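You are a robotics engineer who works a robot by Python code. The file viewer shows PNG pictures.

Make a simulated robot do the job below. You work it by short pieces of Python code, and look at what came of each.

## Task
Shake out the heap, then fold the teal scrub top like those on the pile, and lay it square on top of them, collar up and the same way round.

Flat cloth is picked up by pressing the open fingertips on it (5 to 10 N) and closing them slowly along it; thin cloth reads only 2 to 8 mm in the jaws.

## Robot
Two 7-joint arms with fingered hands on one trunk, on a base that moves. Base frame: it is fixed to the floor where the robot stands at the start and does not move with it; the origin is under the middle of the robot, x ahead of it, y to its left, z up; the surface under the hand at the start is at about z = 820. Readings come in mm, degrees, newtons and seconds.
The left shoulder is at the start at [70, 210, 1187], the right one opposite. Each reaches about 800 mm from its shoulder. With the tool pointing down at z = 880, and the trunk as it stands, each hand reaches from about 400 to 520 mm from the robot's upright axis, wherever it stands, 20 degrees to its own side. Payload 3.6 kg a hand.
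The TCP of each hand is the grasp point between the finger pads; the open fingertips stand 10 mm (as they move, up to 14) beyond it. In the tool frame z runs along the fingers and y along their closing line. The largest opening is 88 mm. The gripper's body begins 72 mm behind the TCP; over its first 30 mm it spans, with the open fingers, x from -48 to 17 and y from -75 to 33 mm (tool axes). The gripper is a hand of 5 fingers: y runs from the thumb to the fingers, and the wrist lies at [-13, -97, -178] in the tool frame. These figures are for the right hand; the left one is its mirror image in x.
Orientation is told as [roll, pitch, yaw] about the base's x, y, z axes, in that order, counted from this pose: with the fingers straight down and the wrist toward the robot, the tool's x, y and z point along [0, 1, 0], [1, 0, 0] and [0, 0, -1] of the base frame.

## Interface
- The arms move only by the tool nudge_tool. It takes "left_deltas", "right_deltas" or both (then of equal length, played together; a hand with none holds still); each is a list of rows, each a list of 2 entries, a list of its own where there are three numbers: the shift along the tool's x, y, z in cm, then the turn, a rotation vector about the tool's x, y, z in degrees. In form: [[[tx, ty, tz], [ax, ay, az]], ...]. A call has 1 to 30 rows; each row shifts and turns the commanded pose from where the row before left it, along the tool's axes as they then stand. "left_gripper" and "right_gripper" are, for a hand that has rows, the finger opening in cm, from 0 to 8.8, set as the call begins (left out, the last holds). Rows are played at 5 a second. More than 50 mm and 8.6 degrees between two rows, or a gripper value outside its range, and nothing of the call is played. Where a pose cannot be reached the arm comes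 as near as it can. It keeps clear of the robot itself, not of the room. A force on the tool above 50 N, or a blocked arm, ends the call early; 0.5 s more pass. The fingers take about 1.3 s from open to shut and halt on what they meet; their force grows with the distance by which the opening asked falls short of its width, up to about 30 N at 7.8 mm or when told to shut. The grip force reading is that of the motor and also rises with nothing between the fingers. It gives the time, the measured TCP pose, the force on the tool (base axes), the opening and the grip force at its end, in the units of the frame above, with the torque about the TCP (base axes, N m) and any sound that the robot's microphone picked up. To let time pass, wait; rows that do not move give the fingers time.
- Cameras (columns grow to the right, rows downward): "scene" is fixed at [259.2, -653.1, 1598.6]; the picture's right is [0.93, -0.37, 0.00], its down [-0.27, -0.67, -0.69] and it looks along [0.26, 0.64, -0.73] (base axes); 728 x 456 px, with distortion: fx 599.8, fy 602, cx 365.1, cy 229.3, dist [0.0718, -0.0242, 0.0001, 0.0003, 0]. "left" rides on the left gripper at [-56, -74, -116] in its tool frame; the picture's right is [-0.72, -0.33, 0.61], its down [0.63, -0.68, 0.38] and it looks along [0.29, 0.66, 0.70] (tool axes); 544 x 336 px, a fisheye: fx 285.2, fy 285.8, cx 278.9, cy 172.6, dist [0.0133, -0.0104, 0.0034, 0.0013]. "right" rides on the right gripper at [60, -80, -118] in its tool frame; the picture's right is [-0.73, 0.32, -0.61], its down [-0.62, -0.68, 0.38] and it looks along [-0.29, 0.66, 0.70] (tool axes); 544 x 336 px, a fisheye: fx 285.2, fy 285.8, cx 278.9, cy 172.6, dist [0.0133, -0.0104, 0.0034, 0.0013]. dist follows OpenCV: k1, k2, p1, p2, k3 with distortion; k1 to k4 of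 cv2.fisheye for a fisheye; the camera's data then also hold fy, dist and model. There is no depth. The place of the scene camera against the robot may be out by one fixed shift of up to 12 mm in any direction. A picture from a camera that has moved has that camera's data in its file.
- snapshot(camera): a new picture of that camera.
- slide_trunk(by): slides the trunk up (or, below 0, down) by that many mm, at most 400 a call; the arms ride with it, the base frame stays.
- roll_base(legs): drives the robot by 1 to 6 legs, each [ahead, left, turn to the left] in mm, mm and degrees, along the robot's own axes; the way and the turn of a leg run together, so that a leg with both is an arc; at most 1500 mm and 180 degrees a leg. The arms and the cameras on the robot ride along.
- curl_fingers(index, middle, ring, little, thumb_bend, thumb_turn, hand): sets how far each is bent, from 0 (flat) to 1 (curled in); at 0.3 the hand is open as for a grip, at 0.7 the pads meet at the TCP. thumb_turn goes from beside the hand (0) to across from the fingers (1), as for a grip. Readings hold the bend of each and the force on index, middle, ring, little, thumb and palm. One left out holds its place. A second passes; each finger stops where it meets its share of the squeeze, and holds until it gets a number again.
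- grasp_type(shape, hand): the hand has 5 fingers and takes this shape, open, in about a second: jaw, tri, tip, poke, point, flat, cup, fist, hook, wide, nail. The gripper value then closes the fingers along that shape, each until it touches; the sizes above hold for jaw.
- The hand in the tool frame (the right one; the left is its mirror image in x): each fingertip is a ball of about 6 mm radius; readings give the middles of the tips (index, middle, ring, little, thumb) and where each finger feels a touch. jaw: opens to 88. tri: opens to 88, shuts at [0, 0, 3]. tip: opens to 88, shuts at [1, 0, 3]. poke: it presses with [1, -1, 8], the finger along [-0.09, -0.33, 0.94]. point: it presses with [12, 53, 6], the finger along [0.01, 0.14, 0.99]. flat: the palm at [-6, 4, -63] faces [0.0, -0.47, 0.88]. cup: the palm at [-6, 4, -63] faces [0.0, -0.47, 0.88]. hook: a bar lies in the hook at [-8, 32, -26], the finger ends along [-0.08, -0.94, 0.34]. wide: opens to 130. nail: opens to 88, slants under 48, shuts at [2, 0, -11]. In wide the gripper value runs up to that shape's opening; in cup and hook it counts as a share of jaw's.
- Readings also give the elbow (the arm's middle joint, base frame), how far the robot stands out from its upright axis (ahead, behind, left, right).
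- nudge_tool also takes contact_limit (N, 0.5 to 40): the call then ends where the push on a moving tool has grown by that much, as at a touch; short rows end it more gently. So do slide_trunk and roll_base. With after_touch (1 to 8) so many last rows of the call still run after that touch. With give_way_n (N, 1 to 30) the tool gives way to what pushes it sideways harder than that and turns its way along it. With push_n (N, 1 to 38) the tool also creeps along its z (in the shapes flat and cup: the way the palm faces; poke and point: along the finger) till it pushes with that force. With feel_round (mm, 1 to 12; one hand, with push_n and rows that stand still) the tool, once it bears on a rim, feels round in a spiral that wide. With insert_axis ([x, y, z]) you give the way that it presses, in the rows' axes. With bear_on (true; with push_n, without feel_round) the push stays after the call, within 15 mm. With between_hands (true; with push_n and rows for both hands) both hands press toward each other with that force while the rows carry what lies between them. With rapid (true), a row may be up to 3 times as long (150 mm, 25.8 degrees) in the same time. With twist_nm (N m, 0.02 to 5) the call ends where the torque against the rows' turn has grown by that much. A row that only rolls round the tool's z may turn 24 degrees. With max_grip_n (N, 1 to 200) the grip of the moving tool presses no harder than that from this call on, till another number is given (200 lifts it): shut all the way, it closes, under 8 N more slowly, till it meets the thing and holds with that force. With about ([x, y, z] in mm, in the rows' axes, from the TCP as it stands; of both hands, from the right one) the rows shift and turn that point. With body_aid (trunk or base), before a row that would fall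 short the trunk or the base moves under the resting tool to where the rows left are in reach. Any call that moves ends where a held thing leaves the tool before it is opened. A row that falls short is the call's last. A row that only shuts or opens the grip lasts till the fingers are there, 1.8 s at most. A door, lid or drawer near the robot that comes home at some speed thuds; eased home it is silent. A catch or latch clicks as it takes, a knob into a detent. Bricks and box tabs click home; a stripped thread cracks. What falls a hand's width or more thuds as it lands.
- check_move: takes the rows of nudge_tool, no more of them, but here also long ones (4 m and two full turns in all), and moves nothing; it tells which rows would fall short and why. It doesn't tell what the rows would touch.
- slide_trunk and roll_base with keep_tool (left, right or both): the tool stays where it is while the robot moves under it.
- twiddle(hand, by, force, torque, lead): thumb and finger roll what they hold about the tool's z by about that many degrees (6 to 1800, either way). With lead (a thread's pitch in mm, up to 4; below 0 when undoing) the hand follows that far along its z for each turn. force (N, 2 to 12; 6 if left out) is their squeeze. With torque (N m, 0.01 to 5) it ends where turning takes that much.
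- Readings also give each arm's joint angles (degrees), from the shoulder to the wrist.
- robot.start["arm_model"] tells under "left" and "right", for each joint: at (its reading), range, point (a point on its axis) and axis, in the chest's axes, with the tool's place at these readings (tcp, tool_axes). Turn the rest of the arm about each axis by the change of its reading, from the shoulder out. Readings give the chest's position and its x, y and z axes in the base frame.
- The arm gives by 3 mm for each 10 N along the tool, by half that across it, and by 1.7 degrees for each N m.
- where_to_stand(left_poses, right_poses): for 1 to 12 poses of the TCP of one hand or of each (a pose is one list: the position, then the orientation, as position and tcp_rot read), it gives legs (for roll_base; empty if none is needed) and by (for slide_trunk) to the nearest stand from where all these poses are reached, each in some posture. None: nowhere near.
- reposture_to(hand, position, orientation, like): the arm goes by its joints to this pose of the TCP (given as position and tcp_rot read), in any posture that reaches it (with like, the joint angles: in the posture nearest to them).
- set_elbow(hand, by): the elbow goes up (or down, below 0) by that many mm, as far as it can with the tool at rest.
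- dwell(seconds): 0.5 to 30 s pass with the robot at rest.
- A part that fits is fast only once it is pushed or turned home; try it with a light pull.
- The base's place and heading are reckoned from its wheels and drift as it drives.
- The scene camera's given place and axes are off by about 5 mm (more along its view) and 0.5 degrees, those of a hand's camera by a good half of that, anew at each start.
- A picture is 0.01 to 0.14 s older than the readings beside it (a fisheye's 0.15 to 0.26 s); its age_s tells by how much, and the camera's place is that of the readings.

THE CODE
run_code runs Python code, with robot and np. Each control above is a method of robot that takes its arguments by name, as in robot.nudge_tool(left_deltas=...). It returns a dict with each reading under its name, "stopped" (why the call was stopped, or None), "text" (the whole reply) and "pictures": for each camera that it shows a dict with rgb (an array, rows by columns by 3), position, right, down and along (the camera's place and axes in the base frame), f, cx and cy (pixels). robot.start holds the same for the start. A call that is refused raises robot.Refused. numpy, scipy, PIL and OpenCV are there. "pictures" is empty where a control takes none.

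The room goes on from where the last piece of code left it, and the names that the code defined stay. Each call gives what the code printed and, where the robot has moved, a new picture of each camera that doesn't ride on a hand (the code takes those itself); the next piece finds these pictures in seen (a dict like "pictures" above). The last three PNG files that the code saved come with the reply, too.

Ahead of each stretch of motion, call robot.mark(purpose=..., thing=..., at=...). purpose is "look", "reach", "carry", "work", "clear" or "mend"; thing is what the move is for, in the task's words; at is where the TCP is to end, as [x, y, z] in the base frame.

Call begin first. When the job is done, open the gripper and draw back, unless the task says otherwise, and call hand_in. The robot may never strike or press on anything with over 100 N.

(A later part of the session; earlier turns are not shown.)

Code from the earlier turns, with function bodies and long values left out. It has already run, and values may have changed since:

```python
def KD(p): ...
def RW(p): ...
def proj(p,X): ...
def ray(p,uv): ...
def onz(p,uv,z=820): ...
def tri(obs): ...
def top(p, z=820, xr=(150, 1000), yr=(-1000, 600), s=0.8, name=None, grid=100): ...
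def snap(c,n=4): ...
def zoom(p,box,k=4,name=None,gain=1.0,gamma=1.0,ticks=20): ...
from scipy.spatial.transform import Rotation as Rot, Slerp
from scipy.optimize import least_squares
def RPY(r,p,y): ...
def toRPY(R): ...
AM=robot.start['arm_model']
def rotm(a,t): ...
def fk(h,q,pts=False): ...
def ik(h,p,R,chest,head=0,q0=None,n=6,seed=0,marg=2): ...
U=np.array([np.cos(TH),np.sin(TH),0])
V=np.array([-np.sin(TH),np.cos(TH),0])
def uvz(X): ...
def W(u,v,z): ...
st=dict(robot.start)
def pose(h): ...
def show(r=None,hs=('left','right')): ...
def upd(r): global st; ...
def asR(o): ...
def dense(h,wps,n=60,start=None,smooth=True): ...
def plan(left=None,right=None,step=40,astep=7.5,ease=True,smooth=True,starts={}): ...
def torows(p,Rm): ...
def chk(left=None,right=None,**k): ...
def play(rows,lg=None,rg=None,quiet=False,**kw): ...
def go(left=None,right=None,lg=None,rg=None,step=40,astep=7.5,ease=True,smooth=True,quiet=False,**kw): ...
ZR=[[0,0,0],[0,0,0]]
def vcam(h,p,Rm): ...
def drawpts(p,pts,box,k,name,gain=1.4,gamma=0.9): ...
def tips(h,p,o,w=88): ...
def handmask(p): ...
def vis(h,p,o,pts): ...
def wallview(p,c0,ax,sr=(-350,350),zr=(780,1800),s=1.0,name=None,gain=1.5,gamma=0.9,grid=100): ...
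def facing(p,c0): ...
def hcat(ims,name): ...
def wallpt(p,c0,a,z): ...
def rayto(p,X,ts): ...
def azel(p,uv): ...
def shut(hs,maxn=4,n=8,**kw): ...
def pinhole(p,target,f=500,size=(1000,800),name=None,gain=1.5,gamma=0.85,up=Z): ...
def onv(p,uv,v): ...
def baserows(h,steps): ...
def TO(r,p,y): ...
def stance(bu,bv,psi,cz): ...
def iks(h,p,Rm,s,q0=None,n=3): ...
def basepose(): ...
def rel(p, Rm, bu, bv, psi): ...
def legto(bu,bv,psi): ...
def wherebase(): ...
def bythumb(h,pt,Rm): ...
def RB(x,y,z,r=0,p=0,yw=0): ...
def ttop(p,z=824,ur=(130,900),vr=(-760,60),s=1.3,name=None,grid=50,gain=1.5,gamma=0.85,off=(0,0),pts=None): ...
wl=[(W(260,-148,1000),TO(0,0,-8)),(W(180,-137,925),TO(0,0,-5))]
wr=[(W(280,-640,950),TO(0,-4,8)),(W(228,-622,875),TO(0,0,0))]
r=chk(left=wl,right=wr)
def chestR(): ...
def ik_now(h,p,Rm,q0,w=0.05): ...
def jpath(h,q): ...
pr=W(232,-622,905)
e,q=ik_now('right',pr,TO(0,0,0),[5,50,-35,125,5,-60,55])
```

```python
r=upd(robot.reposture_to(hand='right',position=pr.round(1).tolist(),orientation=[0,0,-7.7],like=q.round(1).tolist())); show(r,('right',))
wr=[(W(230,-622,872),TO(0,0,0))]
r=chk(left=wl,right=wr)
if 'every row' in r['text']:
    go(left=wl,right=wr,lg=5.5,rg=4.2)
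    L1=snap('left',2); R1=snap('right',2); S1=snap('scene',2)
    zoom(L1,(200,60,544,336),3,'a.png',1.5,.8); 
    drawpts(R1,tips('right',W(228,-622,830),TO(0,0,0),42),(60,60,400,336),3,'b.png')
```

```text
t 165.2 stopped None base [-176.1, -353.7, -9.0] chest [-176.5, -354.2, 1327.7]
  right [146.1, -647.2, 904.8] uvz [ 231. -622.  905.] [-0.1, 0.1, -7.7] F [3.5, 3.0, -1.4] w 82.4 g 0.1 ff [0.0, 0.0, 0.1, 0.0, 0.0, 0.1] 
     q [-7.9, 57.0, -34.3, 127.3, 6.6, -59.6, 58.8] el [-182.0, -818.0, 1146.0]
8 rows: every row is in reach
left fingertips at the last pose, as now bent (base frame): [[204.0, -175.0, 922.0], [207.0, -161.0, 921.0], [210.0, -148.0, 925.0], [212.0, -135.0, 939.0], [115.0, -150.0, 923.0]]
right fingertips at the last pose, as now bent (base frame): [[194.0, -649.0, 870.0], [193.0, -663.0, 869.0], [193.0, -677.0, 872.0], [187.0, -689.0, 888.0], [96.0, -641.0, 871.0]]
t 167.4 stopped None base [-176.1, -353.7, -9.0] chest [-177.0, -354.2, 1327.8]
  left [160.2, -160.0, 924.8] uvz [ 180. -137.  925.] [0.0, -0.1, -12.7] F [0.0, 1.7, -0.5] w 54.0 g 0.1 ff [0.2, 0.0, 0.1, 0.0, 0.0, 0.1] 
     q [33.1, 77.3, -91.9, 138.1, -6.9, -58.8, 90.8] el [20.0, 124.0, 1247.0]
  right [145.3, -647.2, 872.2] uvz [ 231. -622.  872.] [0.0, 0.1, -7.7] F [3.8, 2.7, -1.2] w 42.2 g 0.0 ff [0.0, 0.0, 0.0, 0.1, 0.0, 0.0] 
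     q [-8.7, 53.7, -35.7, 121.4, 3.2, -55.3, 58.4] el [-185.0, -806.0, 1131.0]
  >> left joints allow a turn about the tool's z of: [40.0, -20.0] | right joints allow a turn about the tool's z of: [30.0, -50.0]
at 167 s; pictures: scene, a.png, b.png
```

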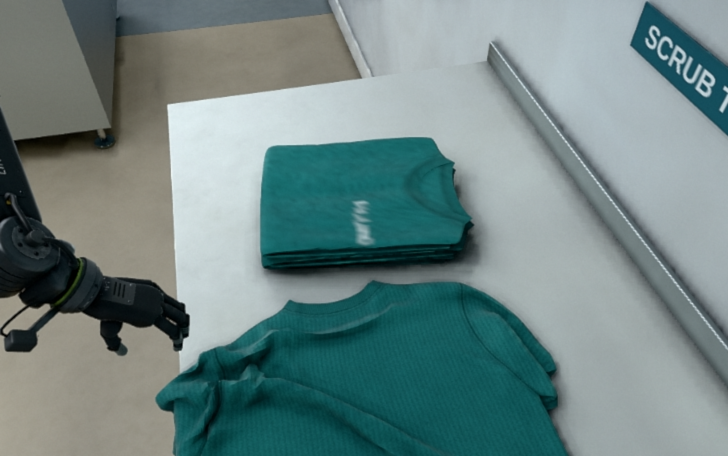

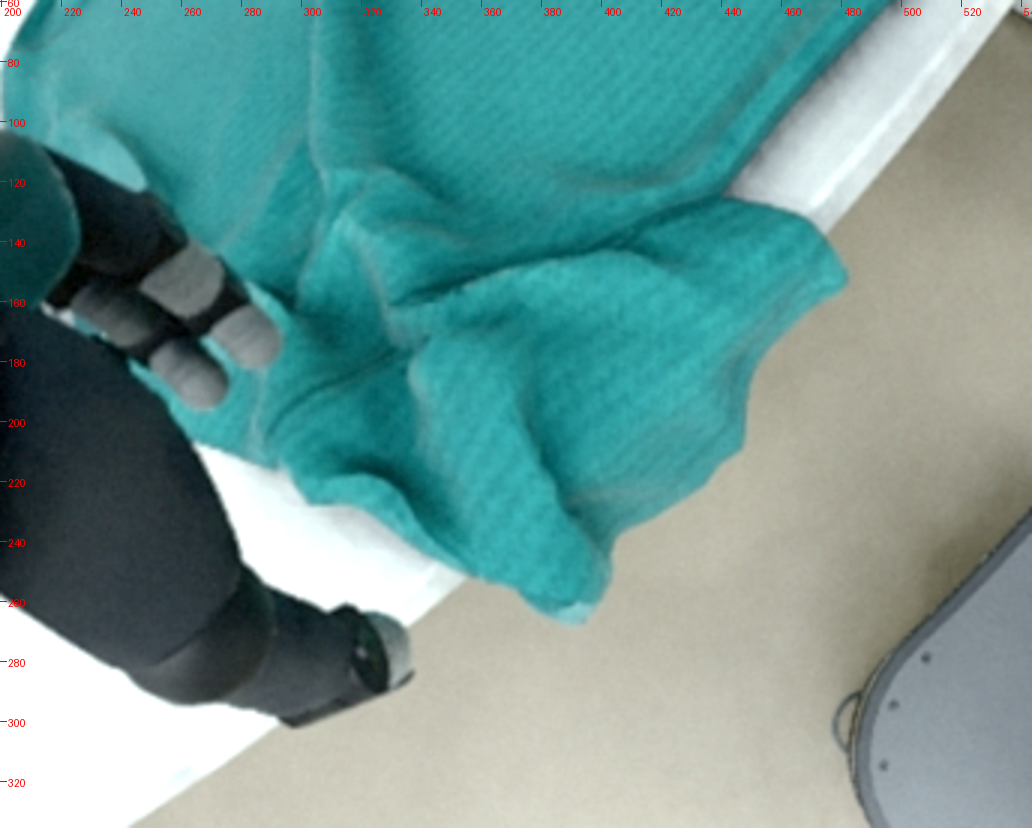

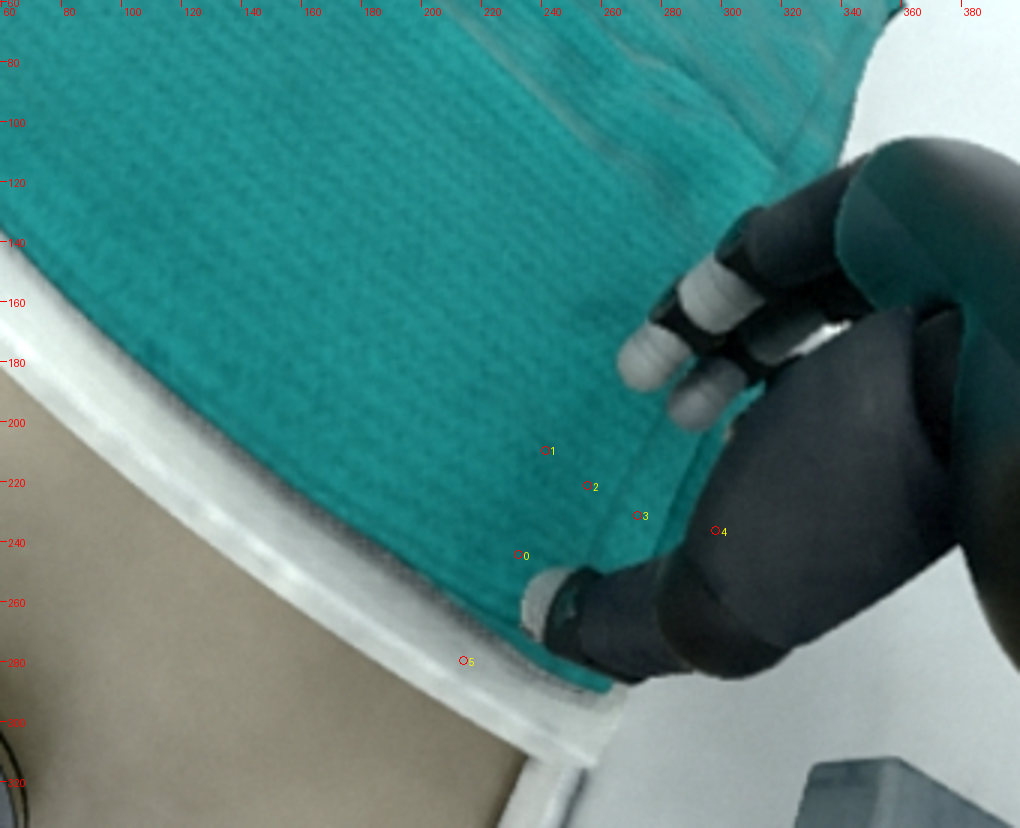

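```python
t,Rm=pose('left'); X=t+np.array(st['left_fingertips'])@Rm.T
drawpts(S1,X,(90,290,290,456),5,'a.png',2.0,0.7)
def shifted(p,du,dv): q=dict(p); q['position']=p['position']+du*U+dv*V; return q
for off in ((0,-12),(3,-8)):
    Sx,e=tri([(shifted(S1,*off),(156,400)),(L1,(392,266))]); print(uvz(Sx).round(),e)
ttop(L1,z=835,ur=(130,330),vr=(-300,-60),s=4,grid=20,name='b.png')
print(uvz(onz(R1,[(262,290),(205,252),(100,170),(257,315),(235,310)],823)).round())
```

```text
[ 159. -150.  812.] [0.005775470890501055, 0.005775470890521975]
[ 161. -148.  812.] [2.3954637471848534, 2.395463747184835]
[[ 215. -659.  823.]
 [ 215. -610.  823.]
 [ 215. -527.  823.]
 [ 197. -663.  823.]
 [ 192. -646.  823.]]
at 167 s; pictures: a.png, b.png
```

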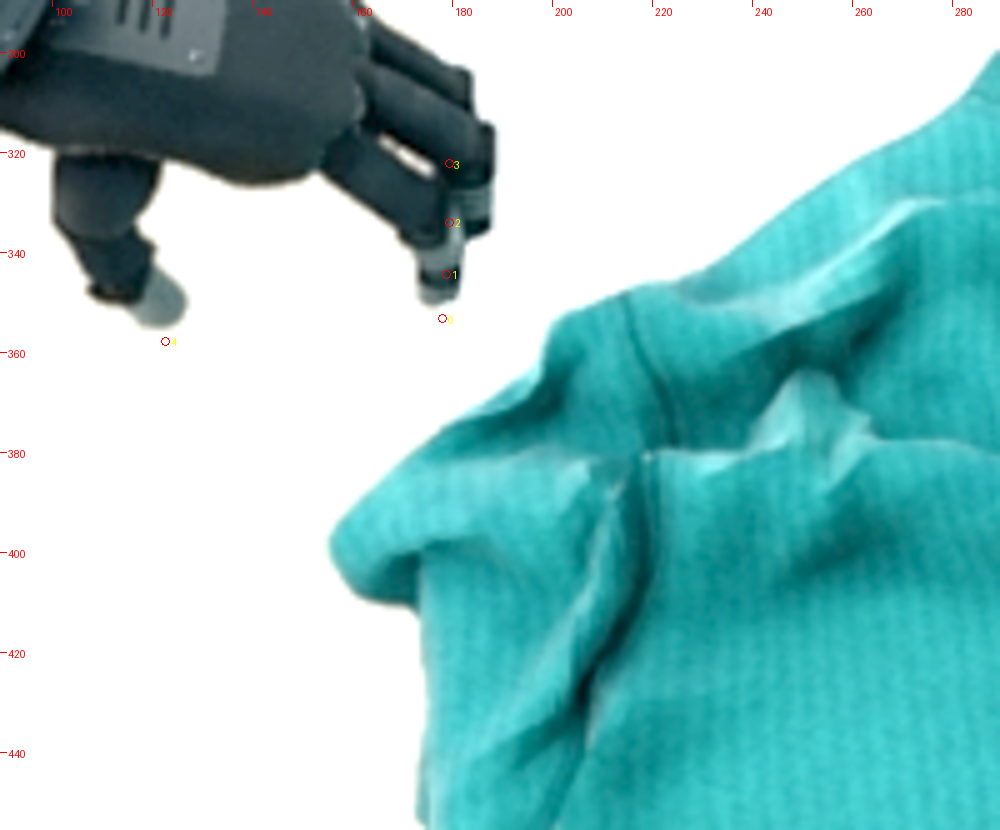

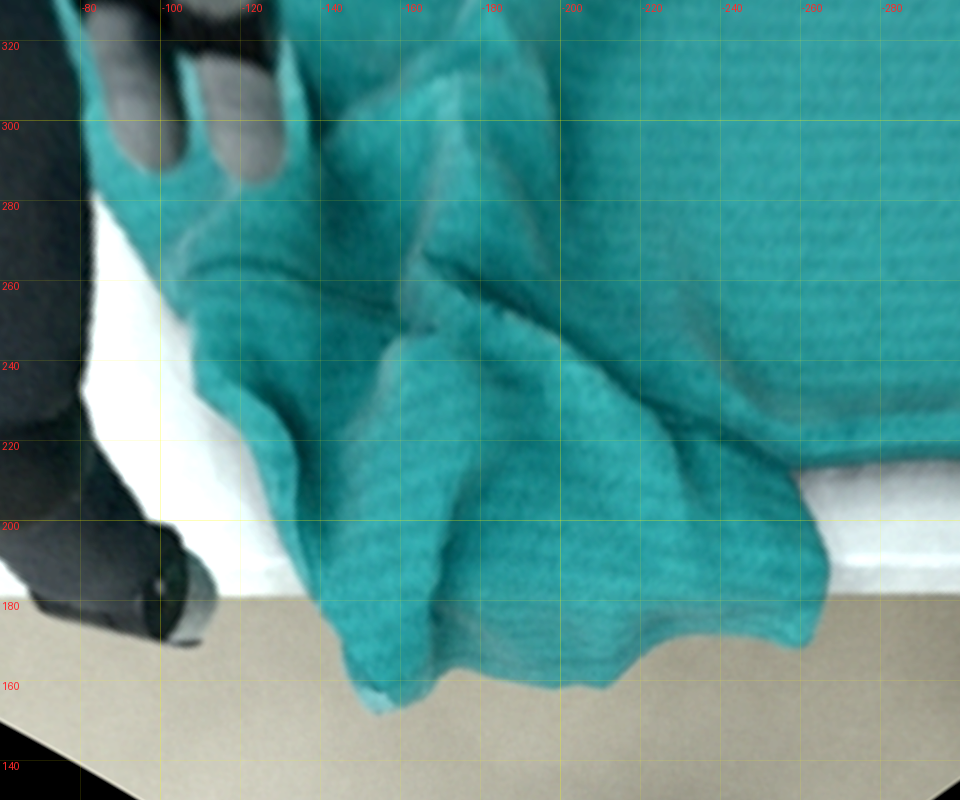

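```python
wl=[(W(184,-149,880),TO(0,0,-5)),(W(188,-150,842),TO(0,0,-5))]; wr=[(W(229,-622,842),TO(0,0,0))]
go(left=wl,right=wr,lg=6.8,step=30)
r=play({'left':[[[0,0,0.4],[0,0,0]]]*5,'right':[[[0,0,0.4],[0,0,0]]]*5},contact_limit=4)
L2=snap('left',1); R2=snap('right',1)
hcat([zoom(L2,(220,130,460,336),2.6,None,1.6,.8),zoom(R2,(130,130,370,336),2.6,None,1.6,.8)],'a.png')
```

```text
t 169.2 stopped None base [-176.1, -353.7, -9.0] chest [-177.0, -354.2, 1327.6]
  left [166.5, -173.9, 842.7] uvz [ 188. -150.  843.] [0.1, 0.0, -12.8] F [-0.5, 2.2, -1.0] w 65.2 g 0.1 ff [0.1, 0.0, 0.0, 0.1, 0.0, 0.0] 
     q [30.3, 65.3, -95.7, 121.8, -14.7, -55.5, 97.3] el [40.0, 94.0, 1193.0]
  right [143.8, -646.9, 842.4] uvz [ 229. -622.  842.] [0.0, 0.1, -7.7] F [3.5, 3.1, -1.3] w 42.2 g 0.1 ff [0.0, 0.0, 0.0, 0.1, 0.0, 0.0] 
     q [-9.2, 50.6, -36.9, 115.9, 0.1, -51.3, 58.3] el [-188.0, -794.0, 1118.0]
  >> left joints allow a turn about the tool's z of: [280.0, -30.0] | right joints allow a turn about the tool's z of: [70.0, -50.0]
t 170.8 stopped stopped in row 5 (right hand): the force on the tool changed by as much as was asked; the commanded pose now lies on the row's line, as far along as the tool got base [-176.1, -353.7, -9.0] chest [-176.9, -354.1, 1327.6]
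  left [167.0, -173.9, 831.9] uvz [ 189. -150.  832.] [0.0, -0.1, -12.7] F [-0.1, -0.3, 0.2] w 65.4 g 0.0 ff [0.0, 0.0, 0.0, 0.0, 0.0, 0.0] 
     q [29.3, 64.0, -95.4, 119.5, -15.7, -54.7, 98.1] el [40.0, 91.0, 1186.0]
  right [143.8, -647.3, 831.6] uvz [ 229. -622.  832.] [0.0, 0.0, -7.7] F [0.4, -0.7, 0.7] w 42.0 g 0.2 ff [0.0, 0.1, 0.1, 0.0, 0.0, 0.0] 
     q [-9.4, 49.4, -37.1, 113.7, -0.9, -49.7, 58.2] el [-188.0, -790.0, 1114.0]
  >> left joints allow a turn about the tool's z of: [280.0, -30.0] | right joints allow a turn about the tool's z of: [70.0, -50.0] | stopped in row 5 (right hand): the force on the tool changed by as much as was asked; the commanded pose now lies on the row's line, as far along as the tool got
at 171 s; pictures: scene, a.png
```

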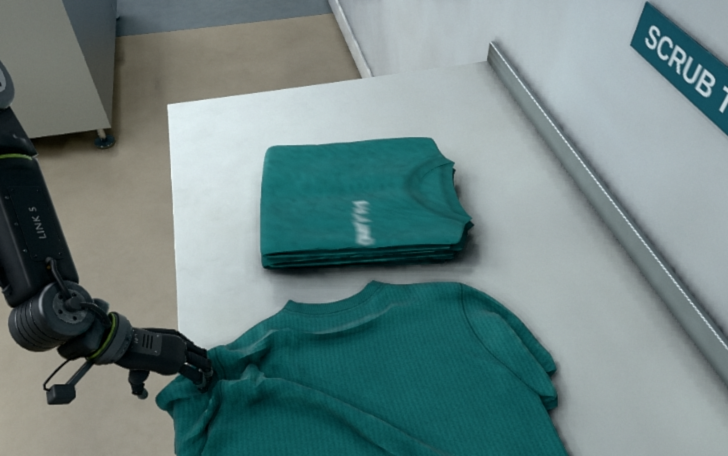

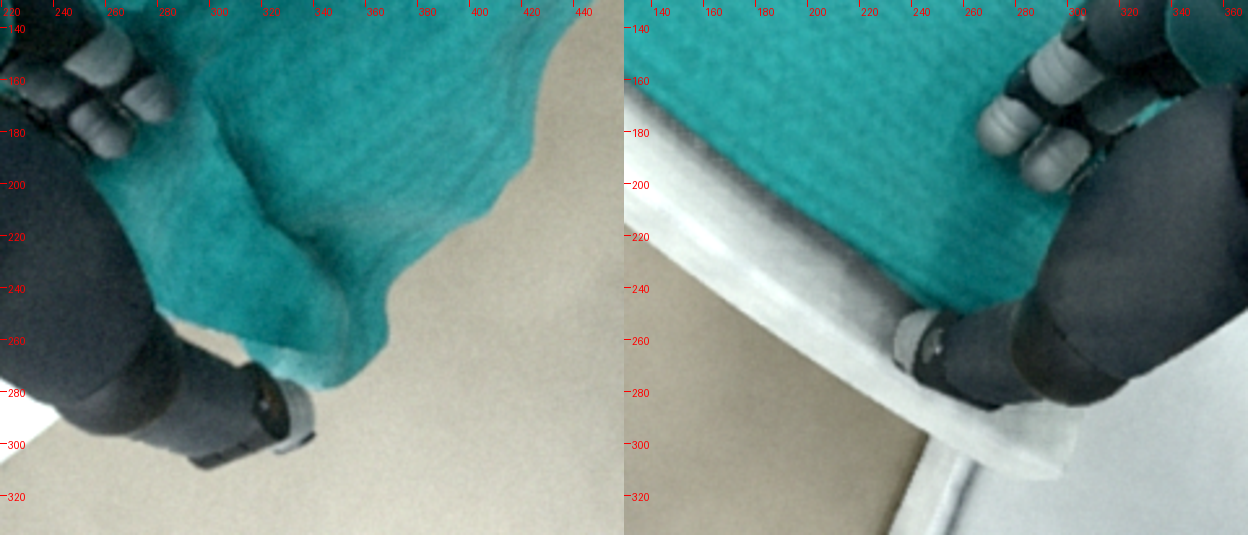

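```python
play({'left':[ZR]*4,'right':[ZR]*4},push_n=6)
play({'left':[ZR]*14,'right':[ZR]*14},lg=0,rg=0,push_n=6,max_grip_n=7.5)
L2=snap('left',1); R2=snap('right',1)
hcat([zoom(L2,(220,130,460,336),2.6,None,1.6,.8),zoom(R2,(130,130,370,336),2.6,None,1.6,.8)],'a.png')
```

```text
t 172.7 stopped None base [-176.1, -353.7, -9.0] chest [-178.3, -354.0, 1327.7]
  left [166.3, -173.6, 830.1] uvz [ 188. -150.  830.] [0.1, -0.5, -12.8] F [-0.3, -0.6, 5.8] w 65.6 g 0.0 ff [0.0, 0.1, 0.1, 0.1, 0.0, 0.1] 
     q [28.8, 63.8, -95.3, 118.9, -16.7, -54.5, 98.6] el [39.0, 90.0, 1185.0]
  right [143.6, -646.5, 831.1] uvz [ 229. -621.  831.] [-0.1, -0.3, -7.6] F [0.0, 0.1, 6.0] w 42.0 g 0.1 ff [0.0, 0.0, 0.0, 0.1, 0.0, 0.1] 
     q [-9.4, 49.1, -37.1, 113.4, -1.4, -49.5, 58.2] el [-188.0, -788.0, 1113.0]
  >> left joints allow a turn about the tool's z of: [280.0, -30.0] | right joints allow a turn about the tool's z of: [70.0, -50.0]
t 177.8 stopped None base [-176.1, -353.7, -9.0] chest [-178.8, -354.0, 1327.7]
  left [165.2, -173.4, 827.9] uvz [ 187. -150.  828.] [0.1, -0.2, -12.8] F [-2.5, 0.3, 6.5] w 0.0 g 6.7 ff [0.0, 0.1, 0.1, 0.1, 0.0, 0.0] 
     q [28.7, 63.6, -95.3, 118.6, -16.3, -54.3, 98.5] el [39.0, 89.0, 1184.0]
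  right [142.9, -647.4, 831.4] uvz [ 228. -622.  831.] [-0.1, -0.3, -7.6] F [0.0, -0.7, 5.4] w 0.0 g 7.6 ff [0.0, 0.0, 0.0, 0.1, 0.0, 0.1] 
     q [-9.5, 49.3, -37.0, 113.4, -1.3, -49.4, 58.3] el [-189.0, -789.0, 1113.0]
  >> left joints allow a turn about the tool's z of: [280.0, -30.0] | right joints allow a turn about the tool's z of: [70.0, -50.0]
at 178 s; pictures: scene, a.png
```

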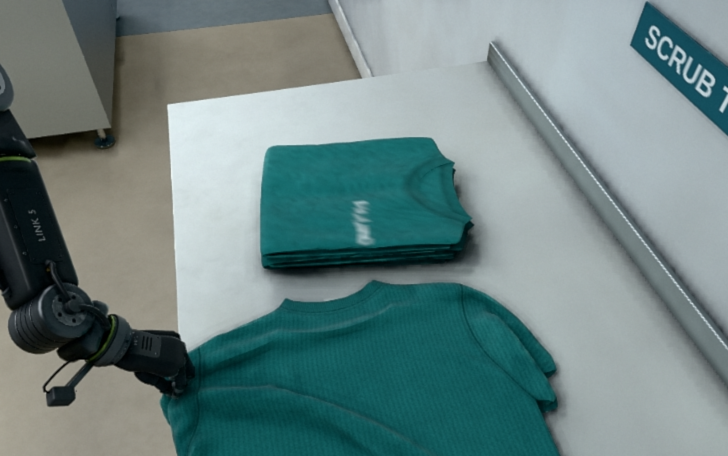

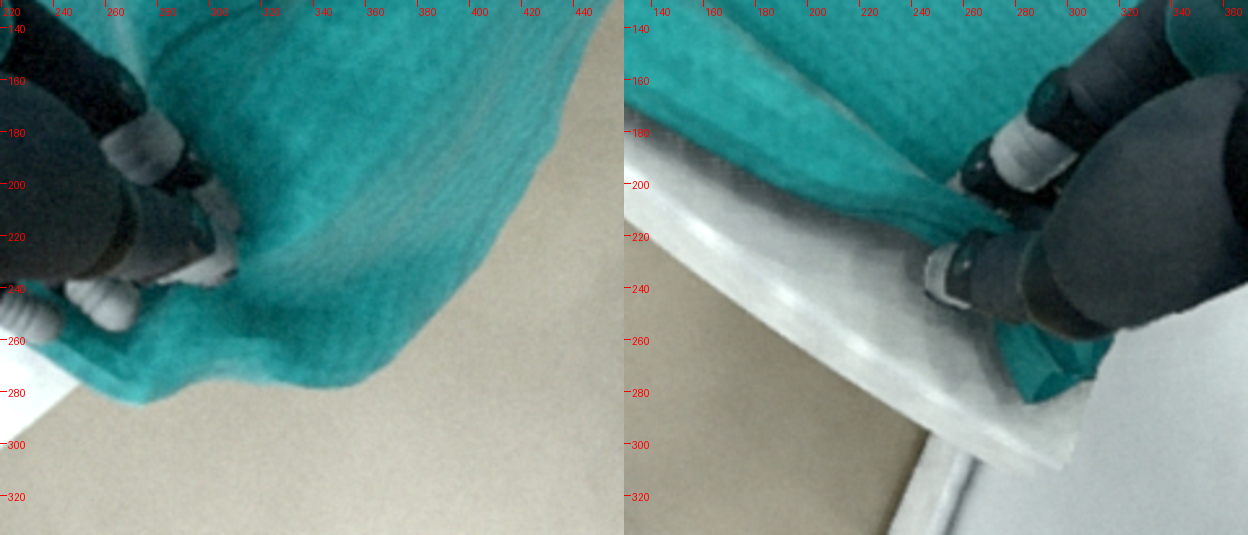

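```python
robot.mark(purpose="mend",thing="near sleeve, missed by the left pinch",at=W(185,-150,825).round().tolist())
go(left=[(W(186,-146,850),None),(W(170,-125,895),TO(0,-12,-12))],lg=6.0,step=25)
L2=snap('left',2); S2=snap('scene',3)
zoom(L2,(200,60,544,336),3,'a.png',1.5,.8); zoom(S2,(90,280,330,456),4.5,'b.png',2.0,.7); ttop(L2,z=823,ur=(130,330),vr=(-300,-60),s=4,grid=20,name='c.png')
```

```text
t 179.9 stopped None base [-176.1, -353.7, -9.0] chest [-178.0, -353.6, 1327.7]
  left [153.6, -146.6, 892.7] uvz [ 172. -125.  893.] [-0.4, -11.8, -19.5] F [0.4, -0.5, -0.1] w 59.6 g 0.0 ff [0.0, 0.1, 0.0, 0.0, 0.0, 0.0] 
     q [23.3, 77.7, -94.1, 129.3, -39.1, -49.9, 107.3] el [4.0, 127.0, 1241.0]
  >> left joints allow a turn about the tool's z of: [50.0, -40.0]
at 180 s; pictures: scene, a.png, b.png, c.png
```

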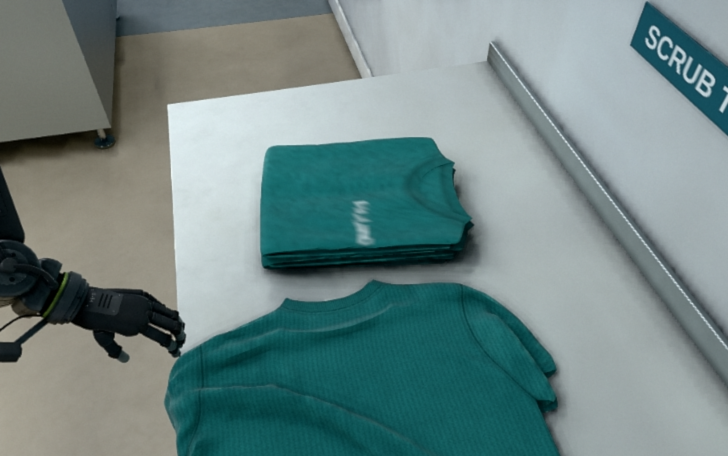

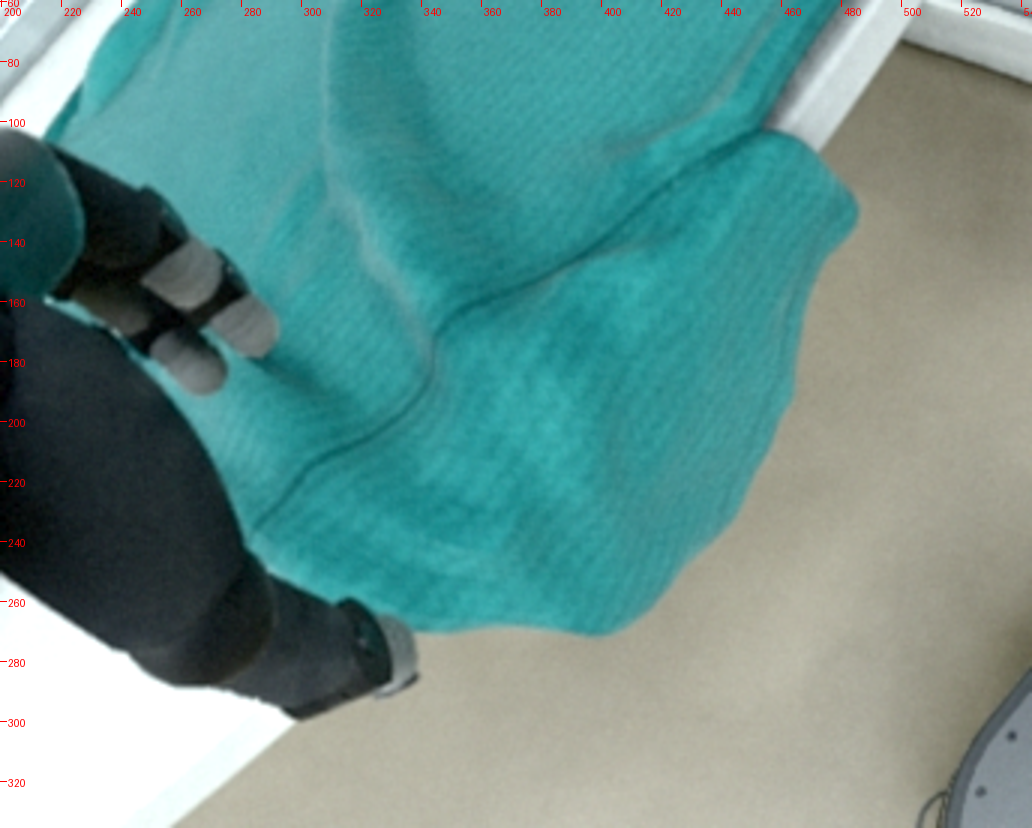

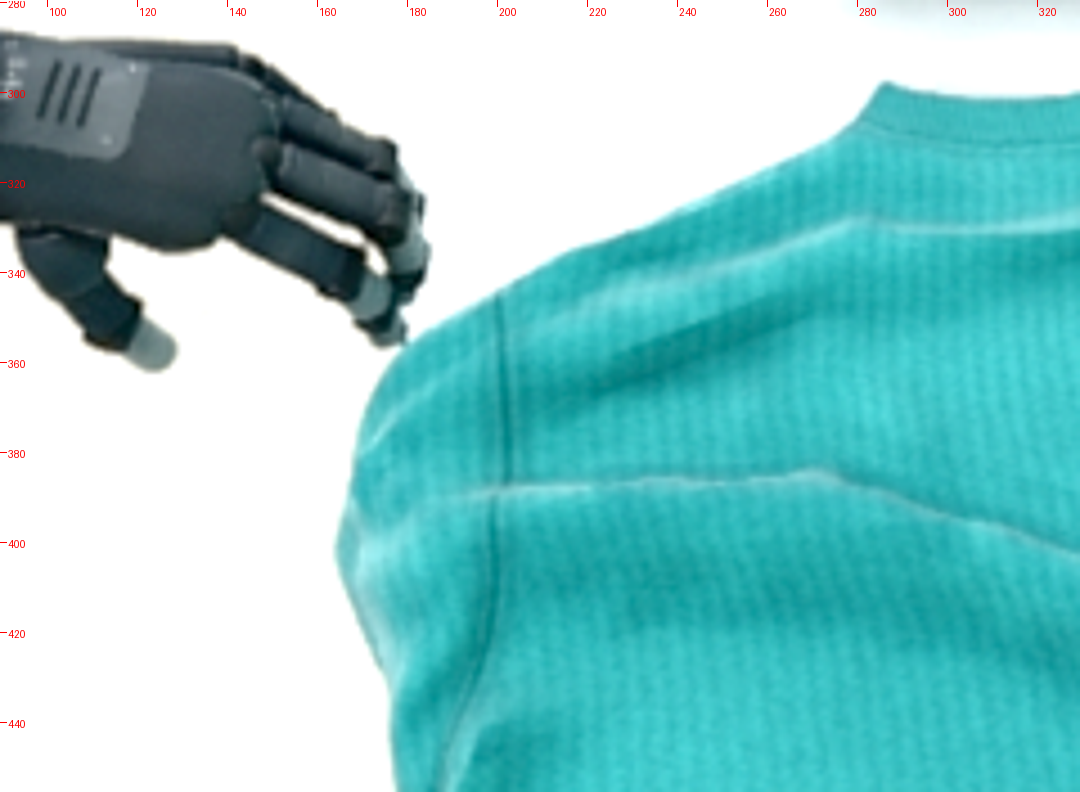

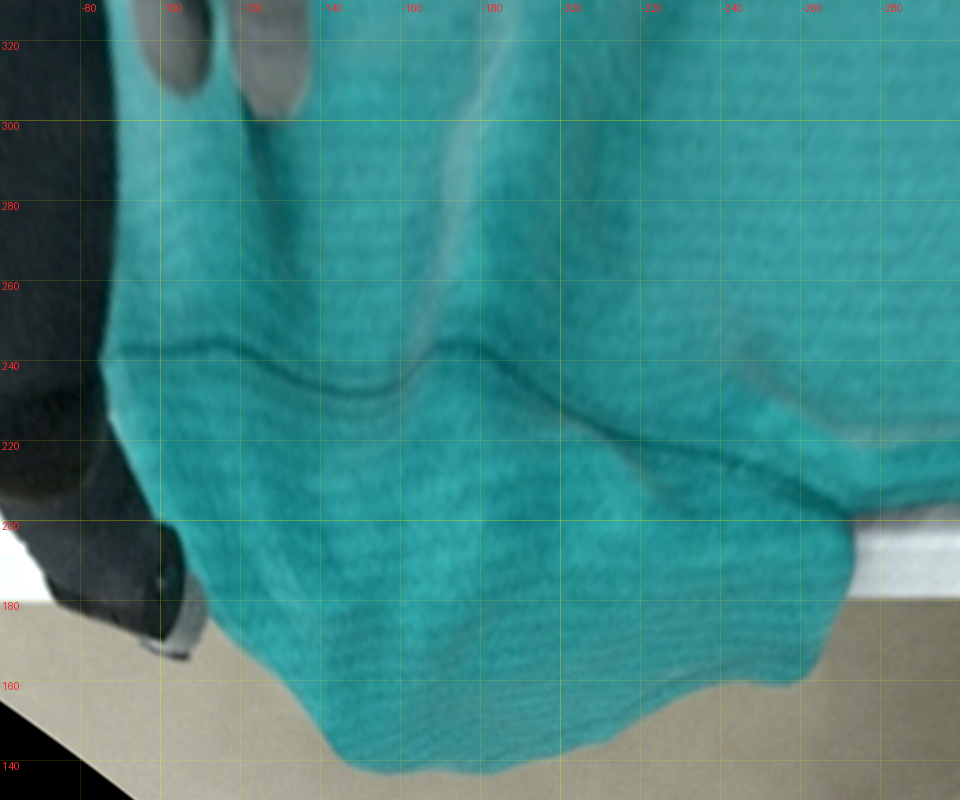

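```python
wl=[(W(200,-116,875),TO(0,-2,-70)),(W(205,-118,842),TO(0,0,-88))]
r=chk(left=wl)
if 'every row' in r['text']:
    go(left=wl,lg=4.6)
    play({'left':[[[0,0,0.4],[0,0,0]]]*5},contact_limit=4)
    L2=snap('left',1); S2=snap('scene',2)
    hcat([zoom(L2,(220,130,460,336),2.6,None,1.6,.8),zoom(S2,(130,290,270,430),4,None,2,.7)],'a.png')
```

```text
12 rows: every row is in reach
left fingertips at the last pose, as now bent (base frame): [[178.0, -180.0, 839.0], [192.0, -181.0, 839.0], [206.0, -183.0, 842.0], [219.0, -184.0, 853.0], [191.0, -108.0, 840.0]]
t 183.1 stopped None base [-176.1, -353.7, -9.0] chest [-177.3, -353.6, 1328.2]
  left [187.3, -144.3, 841.5] uvz [ 205. -118.  842.] [0.1, 0.1, -95.5] F [0.9, -3.4, 1.5] w 45.8 g 0.1 ff [0.0, 0.1, 0.1, 0.1, 0.0, 0.1] 
     q [78.3, 60.2, -140.6, 98.9, -24.8, 17.8, 63.5] el [122.0, 72.0, 1272.0]
  >> left joints allow a turn about the tool's z of: [210.0, -120.0]
t 184.6 stopped stopped in row 5 (left hand): the force on the tool changed by as much as was asked; the commanded pose now lies on the row's line, as far along as the tool got base [-176.1, -353.7, -9.0] chest [-176.7, -353.9, 1326.5]
  left [187.4, -144.6, 831.3] uvz [ 205. -118.  831.] [0.1, -0.1, -95.5] F [0.1, 0.1, 1.8] w 45.6 g 0.1 ff [0.0, 0.0, 0.1, 0.0, 0.0, 0.0] 
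     q [74.1, 60.6, -136.2, 97.2, -27.9, 18.5, 65.3] el [118.0, 73.0, 1260.0]
  >> left joints allow a turn about the tool's z of: [230.0, -120.0] | stopped in row 5 (left hand): the force on the tool changed by as much as was asked; the commanded pose now lies on the row's line, as far along as the tool got
at 185 s; pictures: scene, a.png
```

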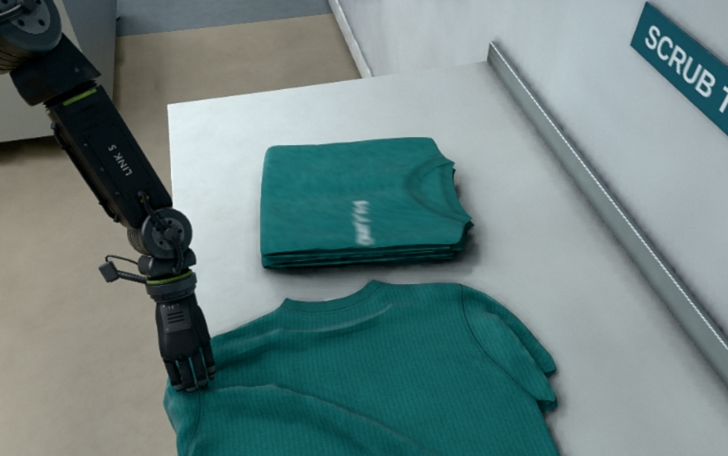

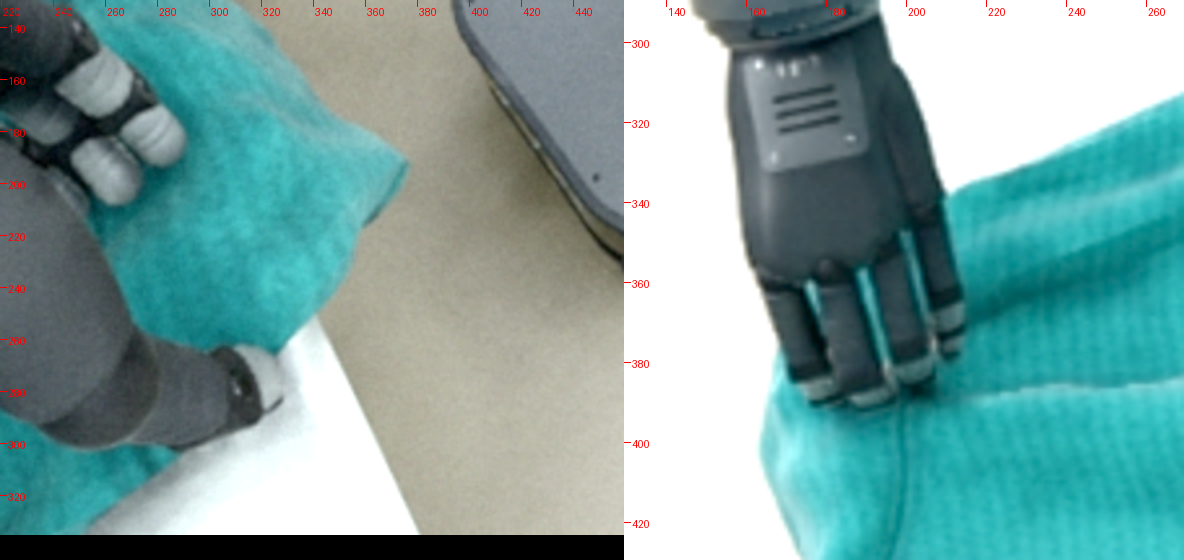

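```python
play({'left':[ZR]*3},push_n=6,quiet=True)
play({'left':[ZR]*11},lg=0,push_n=6,max_grip_n=7.5)
L2=snap('left',1); S2=snap('scene',2)
hcat([zoom(L2,(220,130,460,336),2.6,None,1.6,.8),zoom(S2,(130,290,270,430),4,None,2,.7)],'a.png')
```

```text
t 188.6 stopped None base [-176.1, -353.7, -9.0] chest [-177.4, -354.3, 1326.6]
  left [187.7, -145.3, 831.5] uvz [ 205. -119.  832.] [0.1, 0.0, -95.5] F [0.4, -0.8, 7.0] w 0.0 g 7.4 ff [0.0, 0.1, 0.1, 0.0, 0.0, 0.1] 
     q [74.1, 60.5, -136.2, 97.1, -27.9, 18.5, 65.3] el [118.0, 72.0, 1260.0]
  >> left joints allow a turn about the tool's z of: [230.0, -120.0]
at 189 s; pictures: scene, a.png
```

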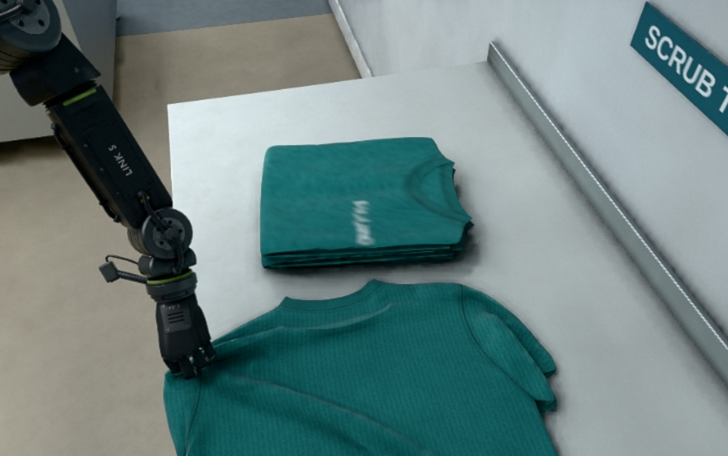

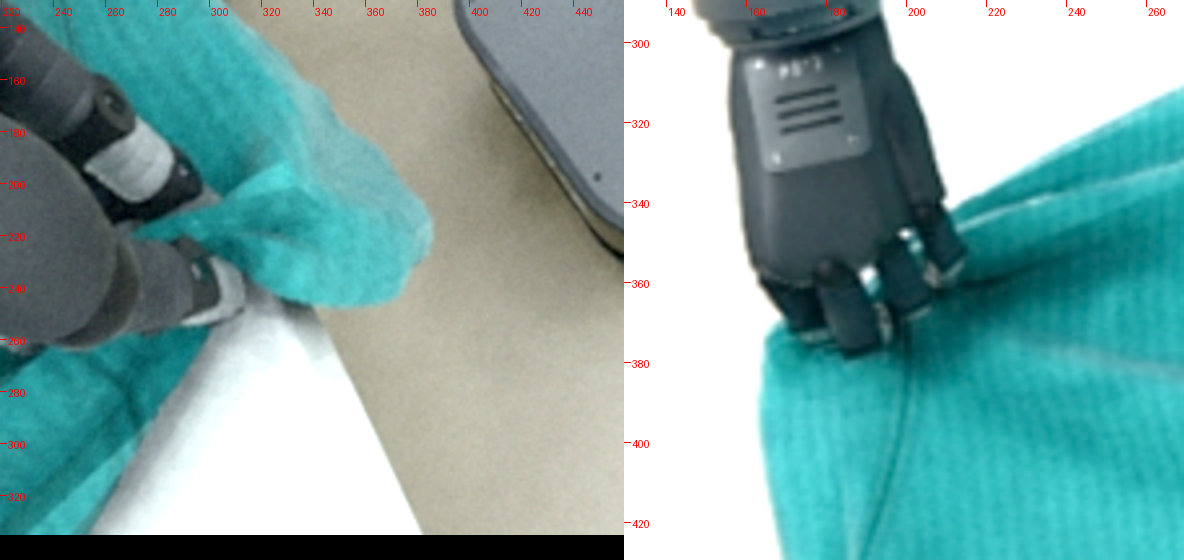

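```python
R2=snap('right',3); S2=snap('scene',3); L2=snap('left',2)
ttop(R2,z=823,ur=(150,780),s=1.3,name='a.png'); ttop(shifted(S2,0,-12),z=823,ur=(150,780),vr=(-420,60),s=1.6,name='b.png'); zoom(R2,(0,0,544,336),2,'c.png',1.4,.85)
```

```text
at 189 s; pictures: a.png, b.png, c.png
```

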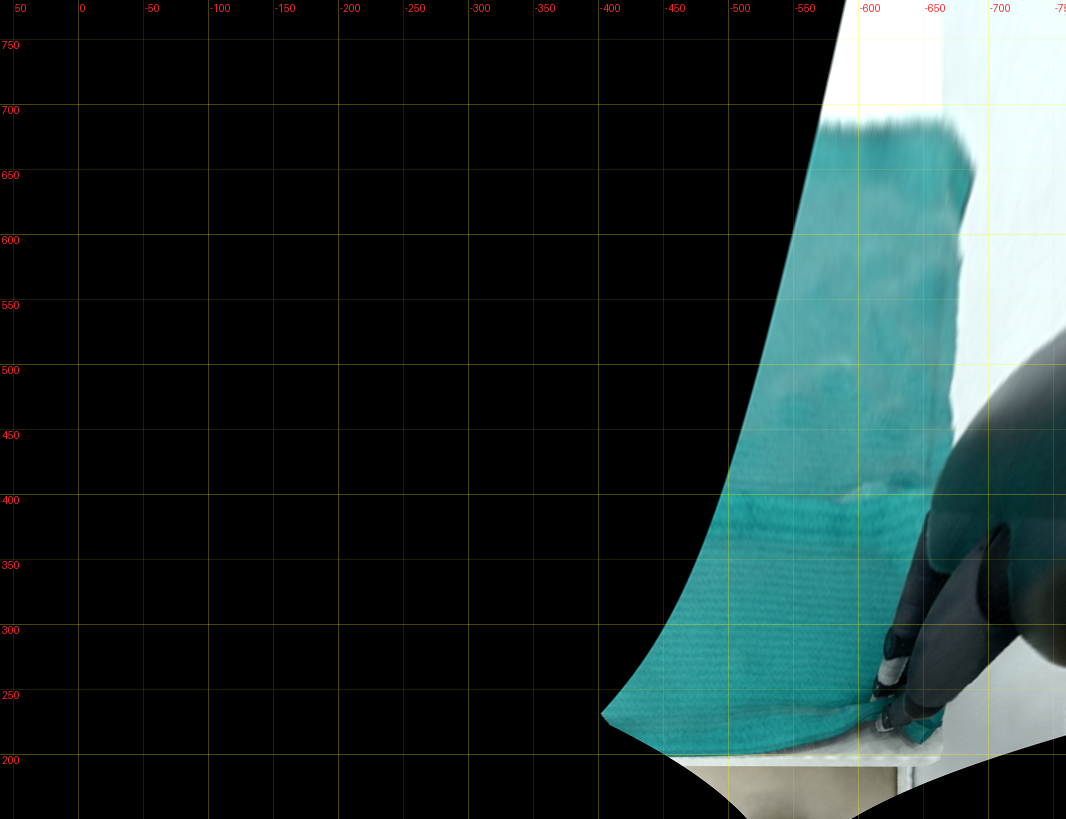

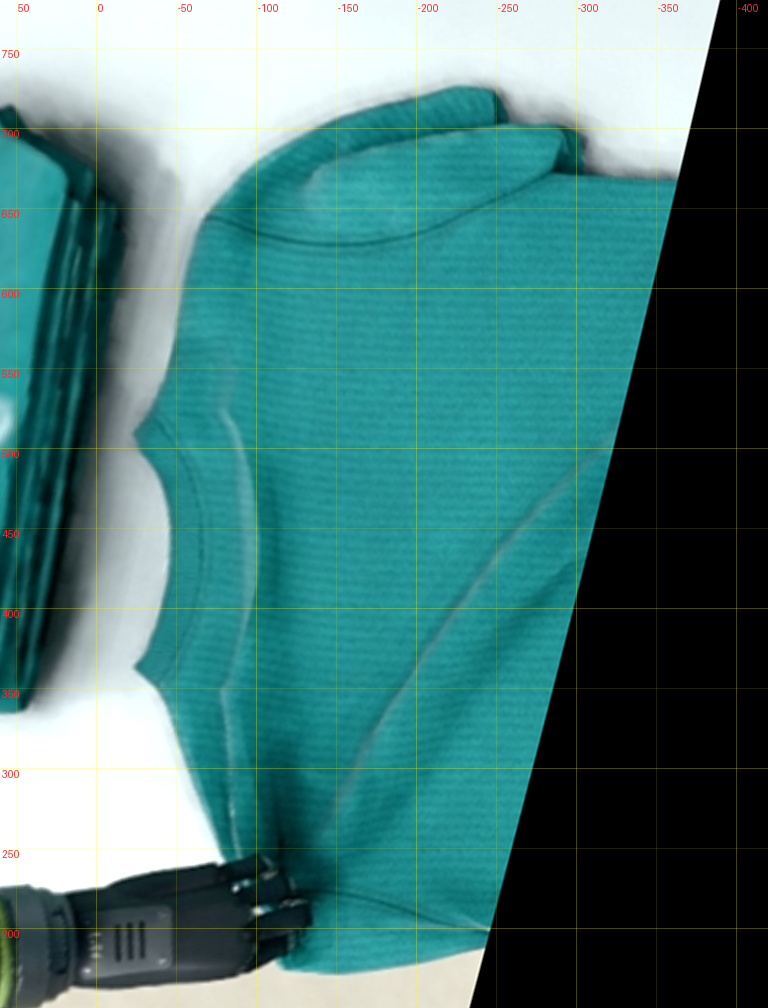

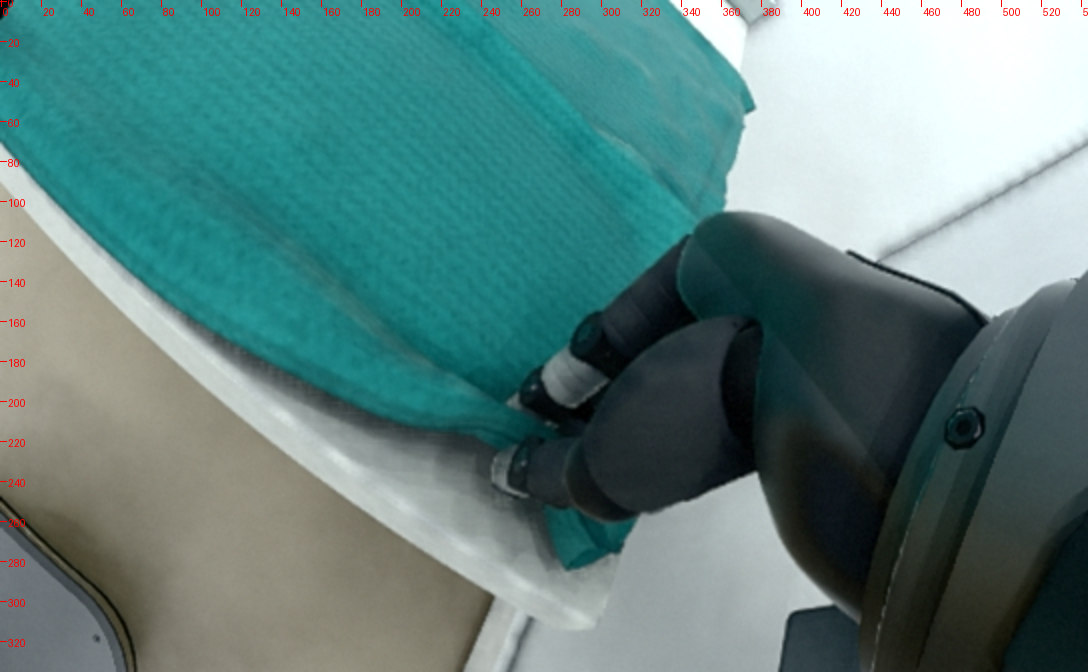

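```python
robot.mark(purpose="work",thing="fold the near side of the scrub top in",at=W(387,-116,845).round().tolist())
def arc(u0,u1,v0,v1,z0,z1,hgt,angs,ori):
    out=[]
    for a in angs:
        c=(1-np.cos(np.radians(a)))/2
        out.append((W(u0+(u1-u0)*c,v0+(v1-v0)*c,z0+(z1-z0)*c+hgt*np.sin(np.radians(a))),ori(a/180)))
    return out
AL=lambda an:arc(205,389,-119,-114,832,846,88,an,lambda s:TO(-25*s,0,-88))
AR=lambda an:arc(228,365,-622,-624,832,843,62,an,lambda s:TO(0,20*s,0))
an=[22,45,68,90]
r=chk(left=AL(an+[112,135,158,180]),right=AR(an+[112,135,158,180]),step=22)
if 'every row' in r['text']:
    go(left=AL(an),right=AR(an),step=22)
    R2=snap('right',1); L2=snap('left',1)
    zoom(L2,(0,0,544,336),2,'a.png',1.4,.85); zoom(R2,(0,0,544,336),2,'b.png',1.4,.85)
```

```text
14 rows: left hand would fall short: row 12, 13, 14 (row 12: joint 6 at its end (1 is at the shoulder); short by 8.0 mm and 1.0 degrees; the last pose is in reach with the trunk moved by -150.0 mm; with body_aid the robot looks for a place from which the rows are in reach)
left fingertips at the last pose, as now bent (base frame): [[363.0, -170.0, 843.0], [375.0, -171.0, 837.0], [391.0, -166.0, 833.0], [405.0, -169.0, 839.0], [369.0, -157.0, 841.0]]
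right fingertips at the last pose, as now bent (base frame): [[279.0, -661.0, 838.0], [278.0, -676.0, 839.0], [274.0, -690.0, 843.0], [278.0, -703.0, 852.0], [268.0, -666.0, 843.0]]
at 189 s; pictures: scene
```

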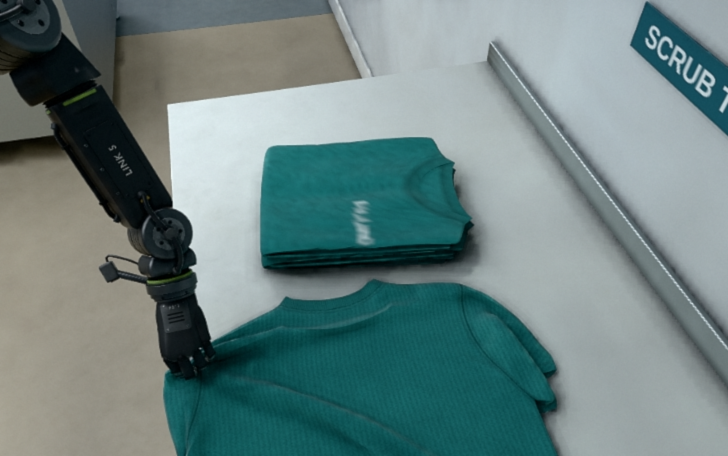

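```python
AL=lambda an:arc(205,389,-119,-114,832,846,88,an,lambda s:TO(-8*s,0,-88))
r=chk(left=AL(an+[112,135,158,180]),right=AR(an+[112,135,158,180]),step=22)
if 'every row' in r['text']:
    go(left=AL(an),right=AR(an),step=22)
    R2=snap('right',1); L2=snap('left',1)
    zoom(L2,(0,0,544,336),2,'a.png',1.4,.85); zoom(R2,(0,0,544,336),2,'b.png',1.4,.85)
```

```text
14 rows: every row is in reach
left fingertips at the last pose, as now bent (base frame): [[363.0, -170.0, 841.0], [377.0, -171.0, 839.0], [393.0, -166.0, 840.0], [405.0, -169.0, 849.0], [370.0, -157.0, 840.0]]
right fingertips at the last pose, as now bent (base frame): [[279.0, -661.0, 838.0], [278.0, -676.0, 839.0], [274.0, -690.0, 843.0], [278.0, -703.0, 852.0], [268.0, -666.0, 843.0]]
t 191.1 stopped None base [-176.1, -353.7, -9.0] chest [-175.7, -354.3, 1327.3]
  left [278.7, -155.4, 925.2] uvz [ 297. -117.  925.] [-4.0, 0.3, -95.9] F [-0.3, -0.1, -0.3] w 0.0 g 7.7 ff [0.1, 0.0, 0.0, 0.0, 0.0, 0.1] 
     q [82.5, 61.0, -122.9, 91.9, -45.8, 41.2, 92.3] el [128.0, 70.0, 1290.0]
  right [210.1, -657.1, 899.4] uvz [ 296. -623.  899.] [0.0, 9.9, -7.7] F [0.6, 0.2, -1.1] w 0.0 g 7.1 ff [0.1, 0.1, 0.1, 0.0, 0.1, 0.0] 
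     q [10.9, 49.0, -37.7, 112.9, 26.0, -68.0, 44.2] el [-114.0, -800.0, 1121.0]
  >> left joints allow a turn about the tool's z of: [300.0, -30.0] | right joints allow a turn about the tool's z of: [20.0, -150.0]
at 191 s; pictures: scene, a.png, b.png
```

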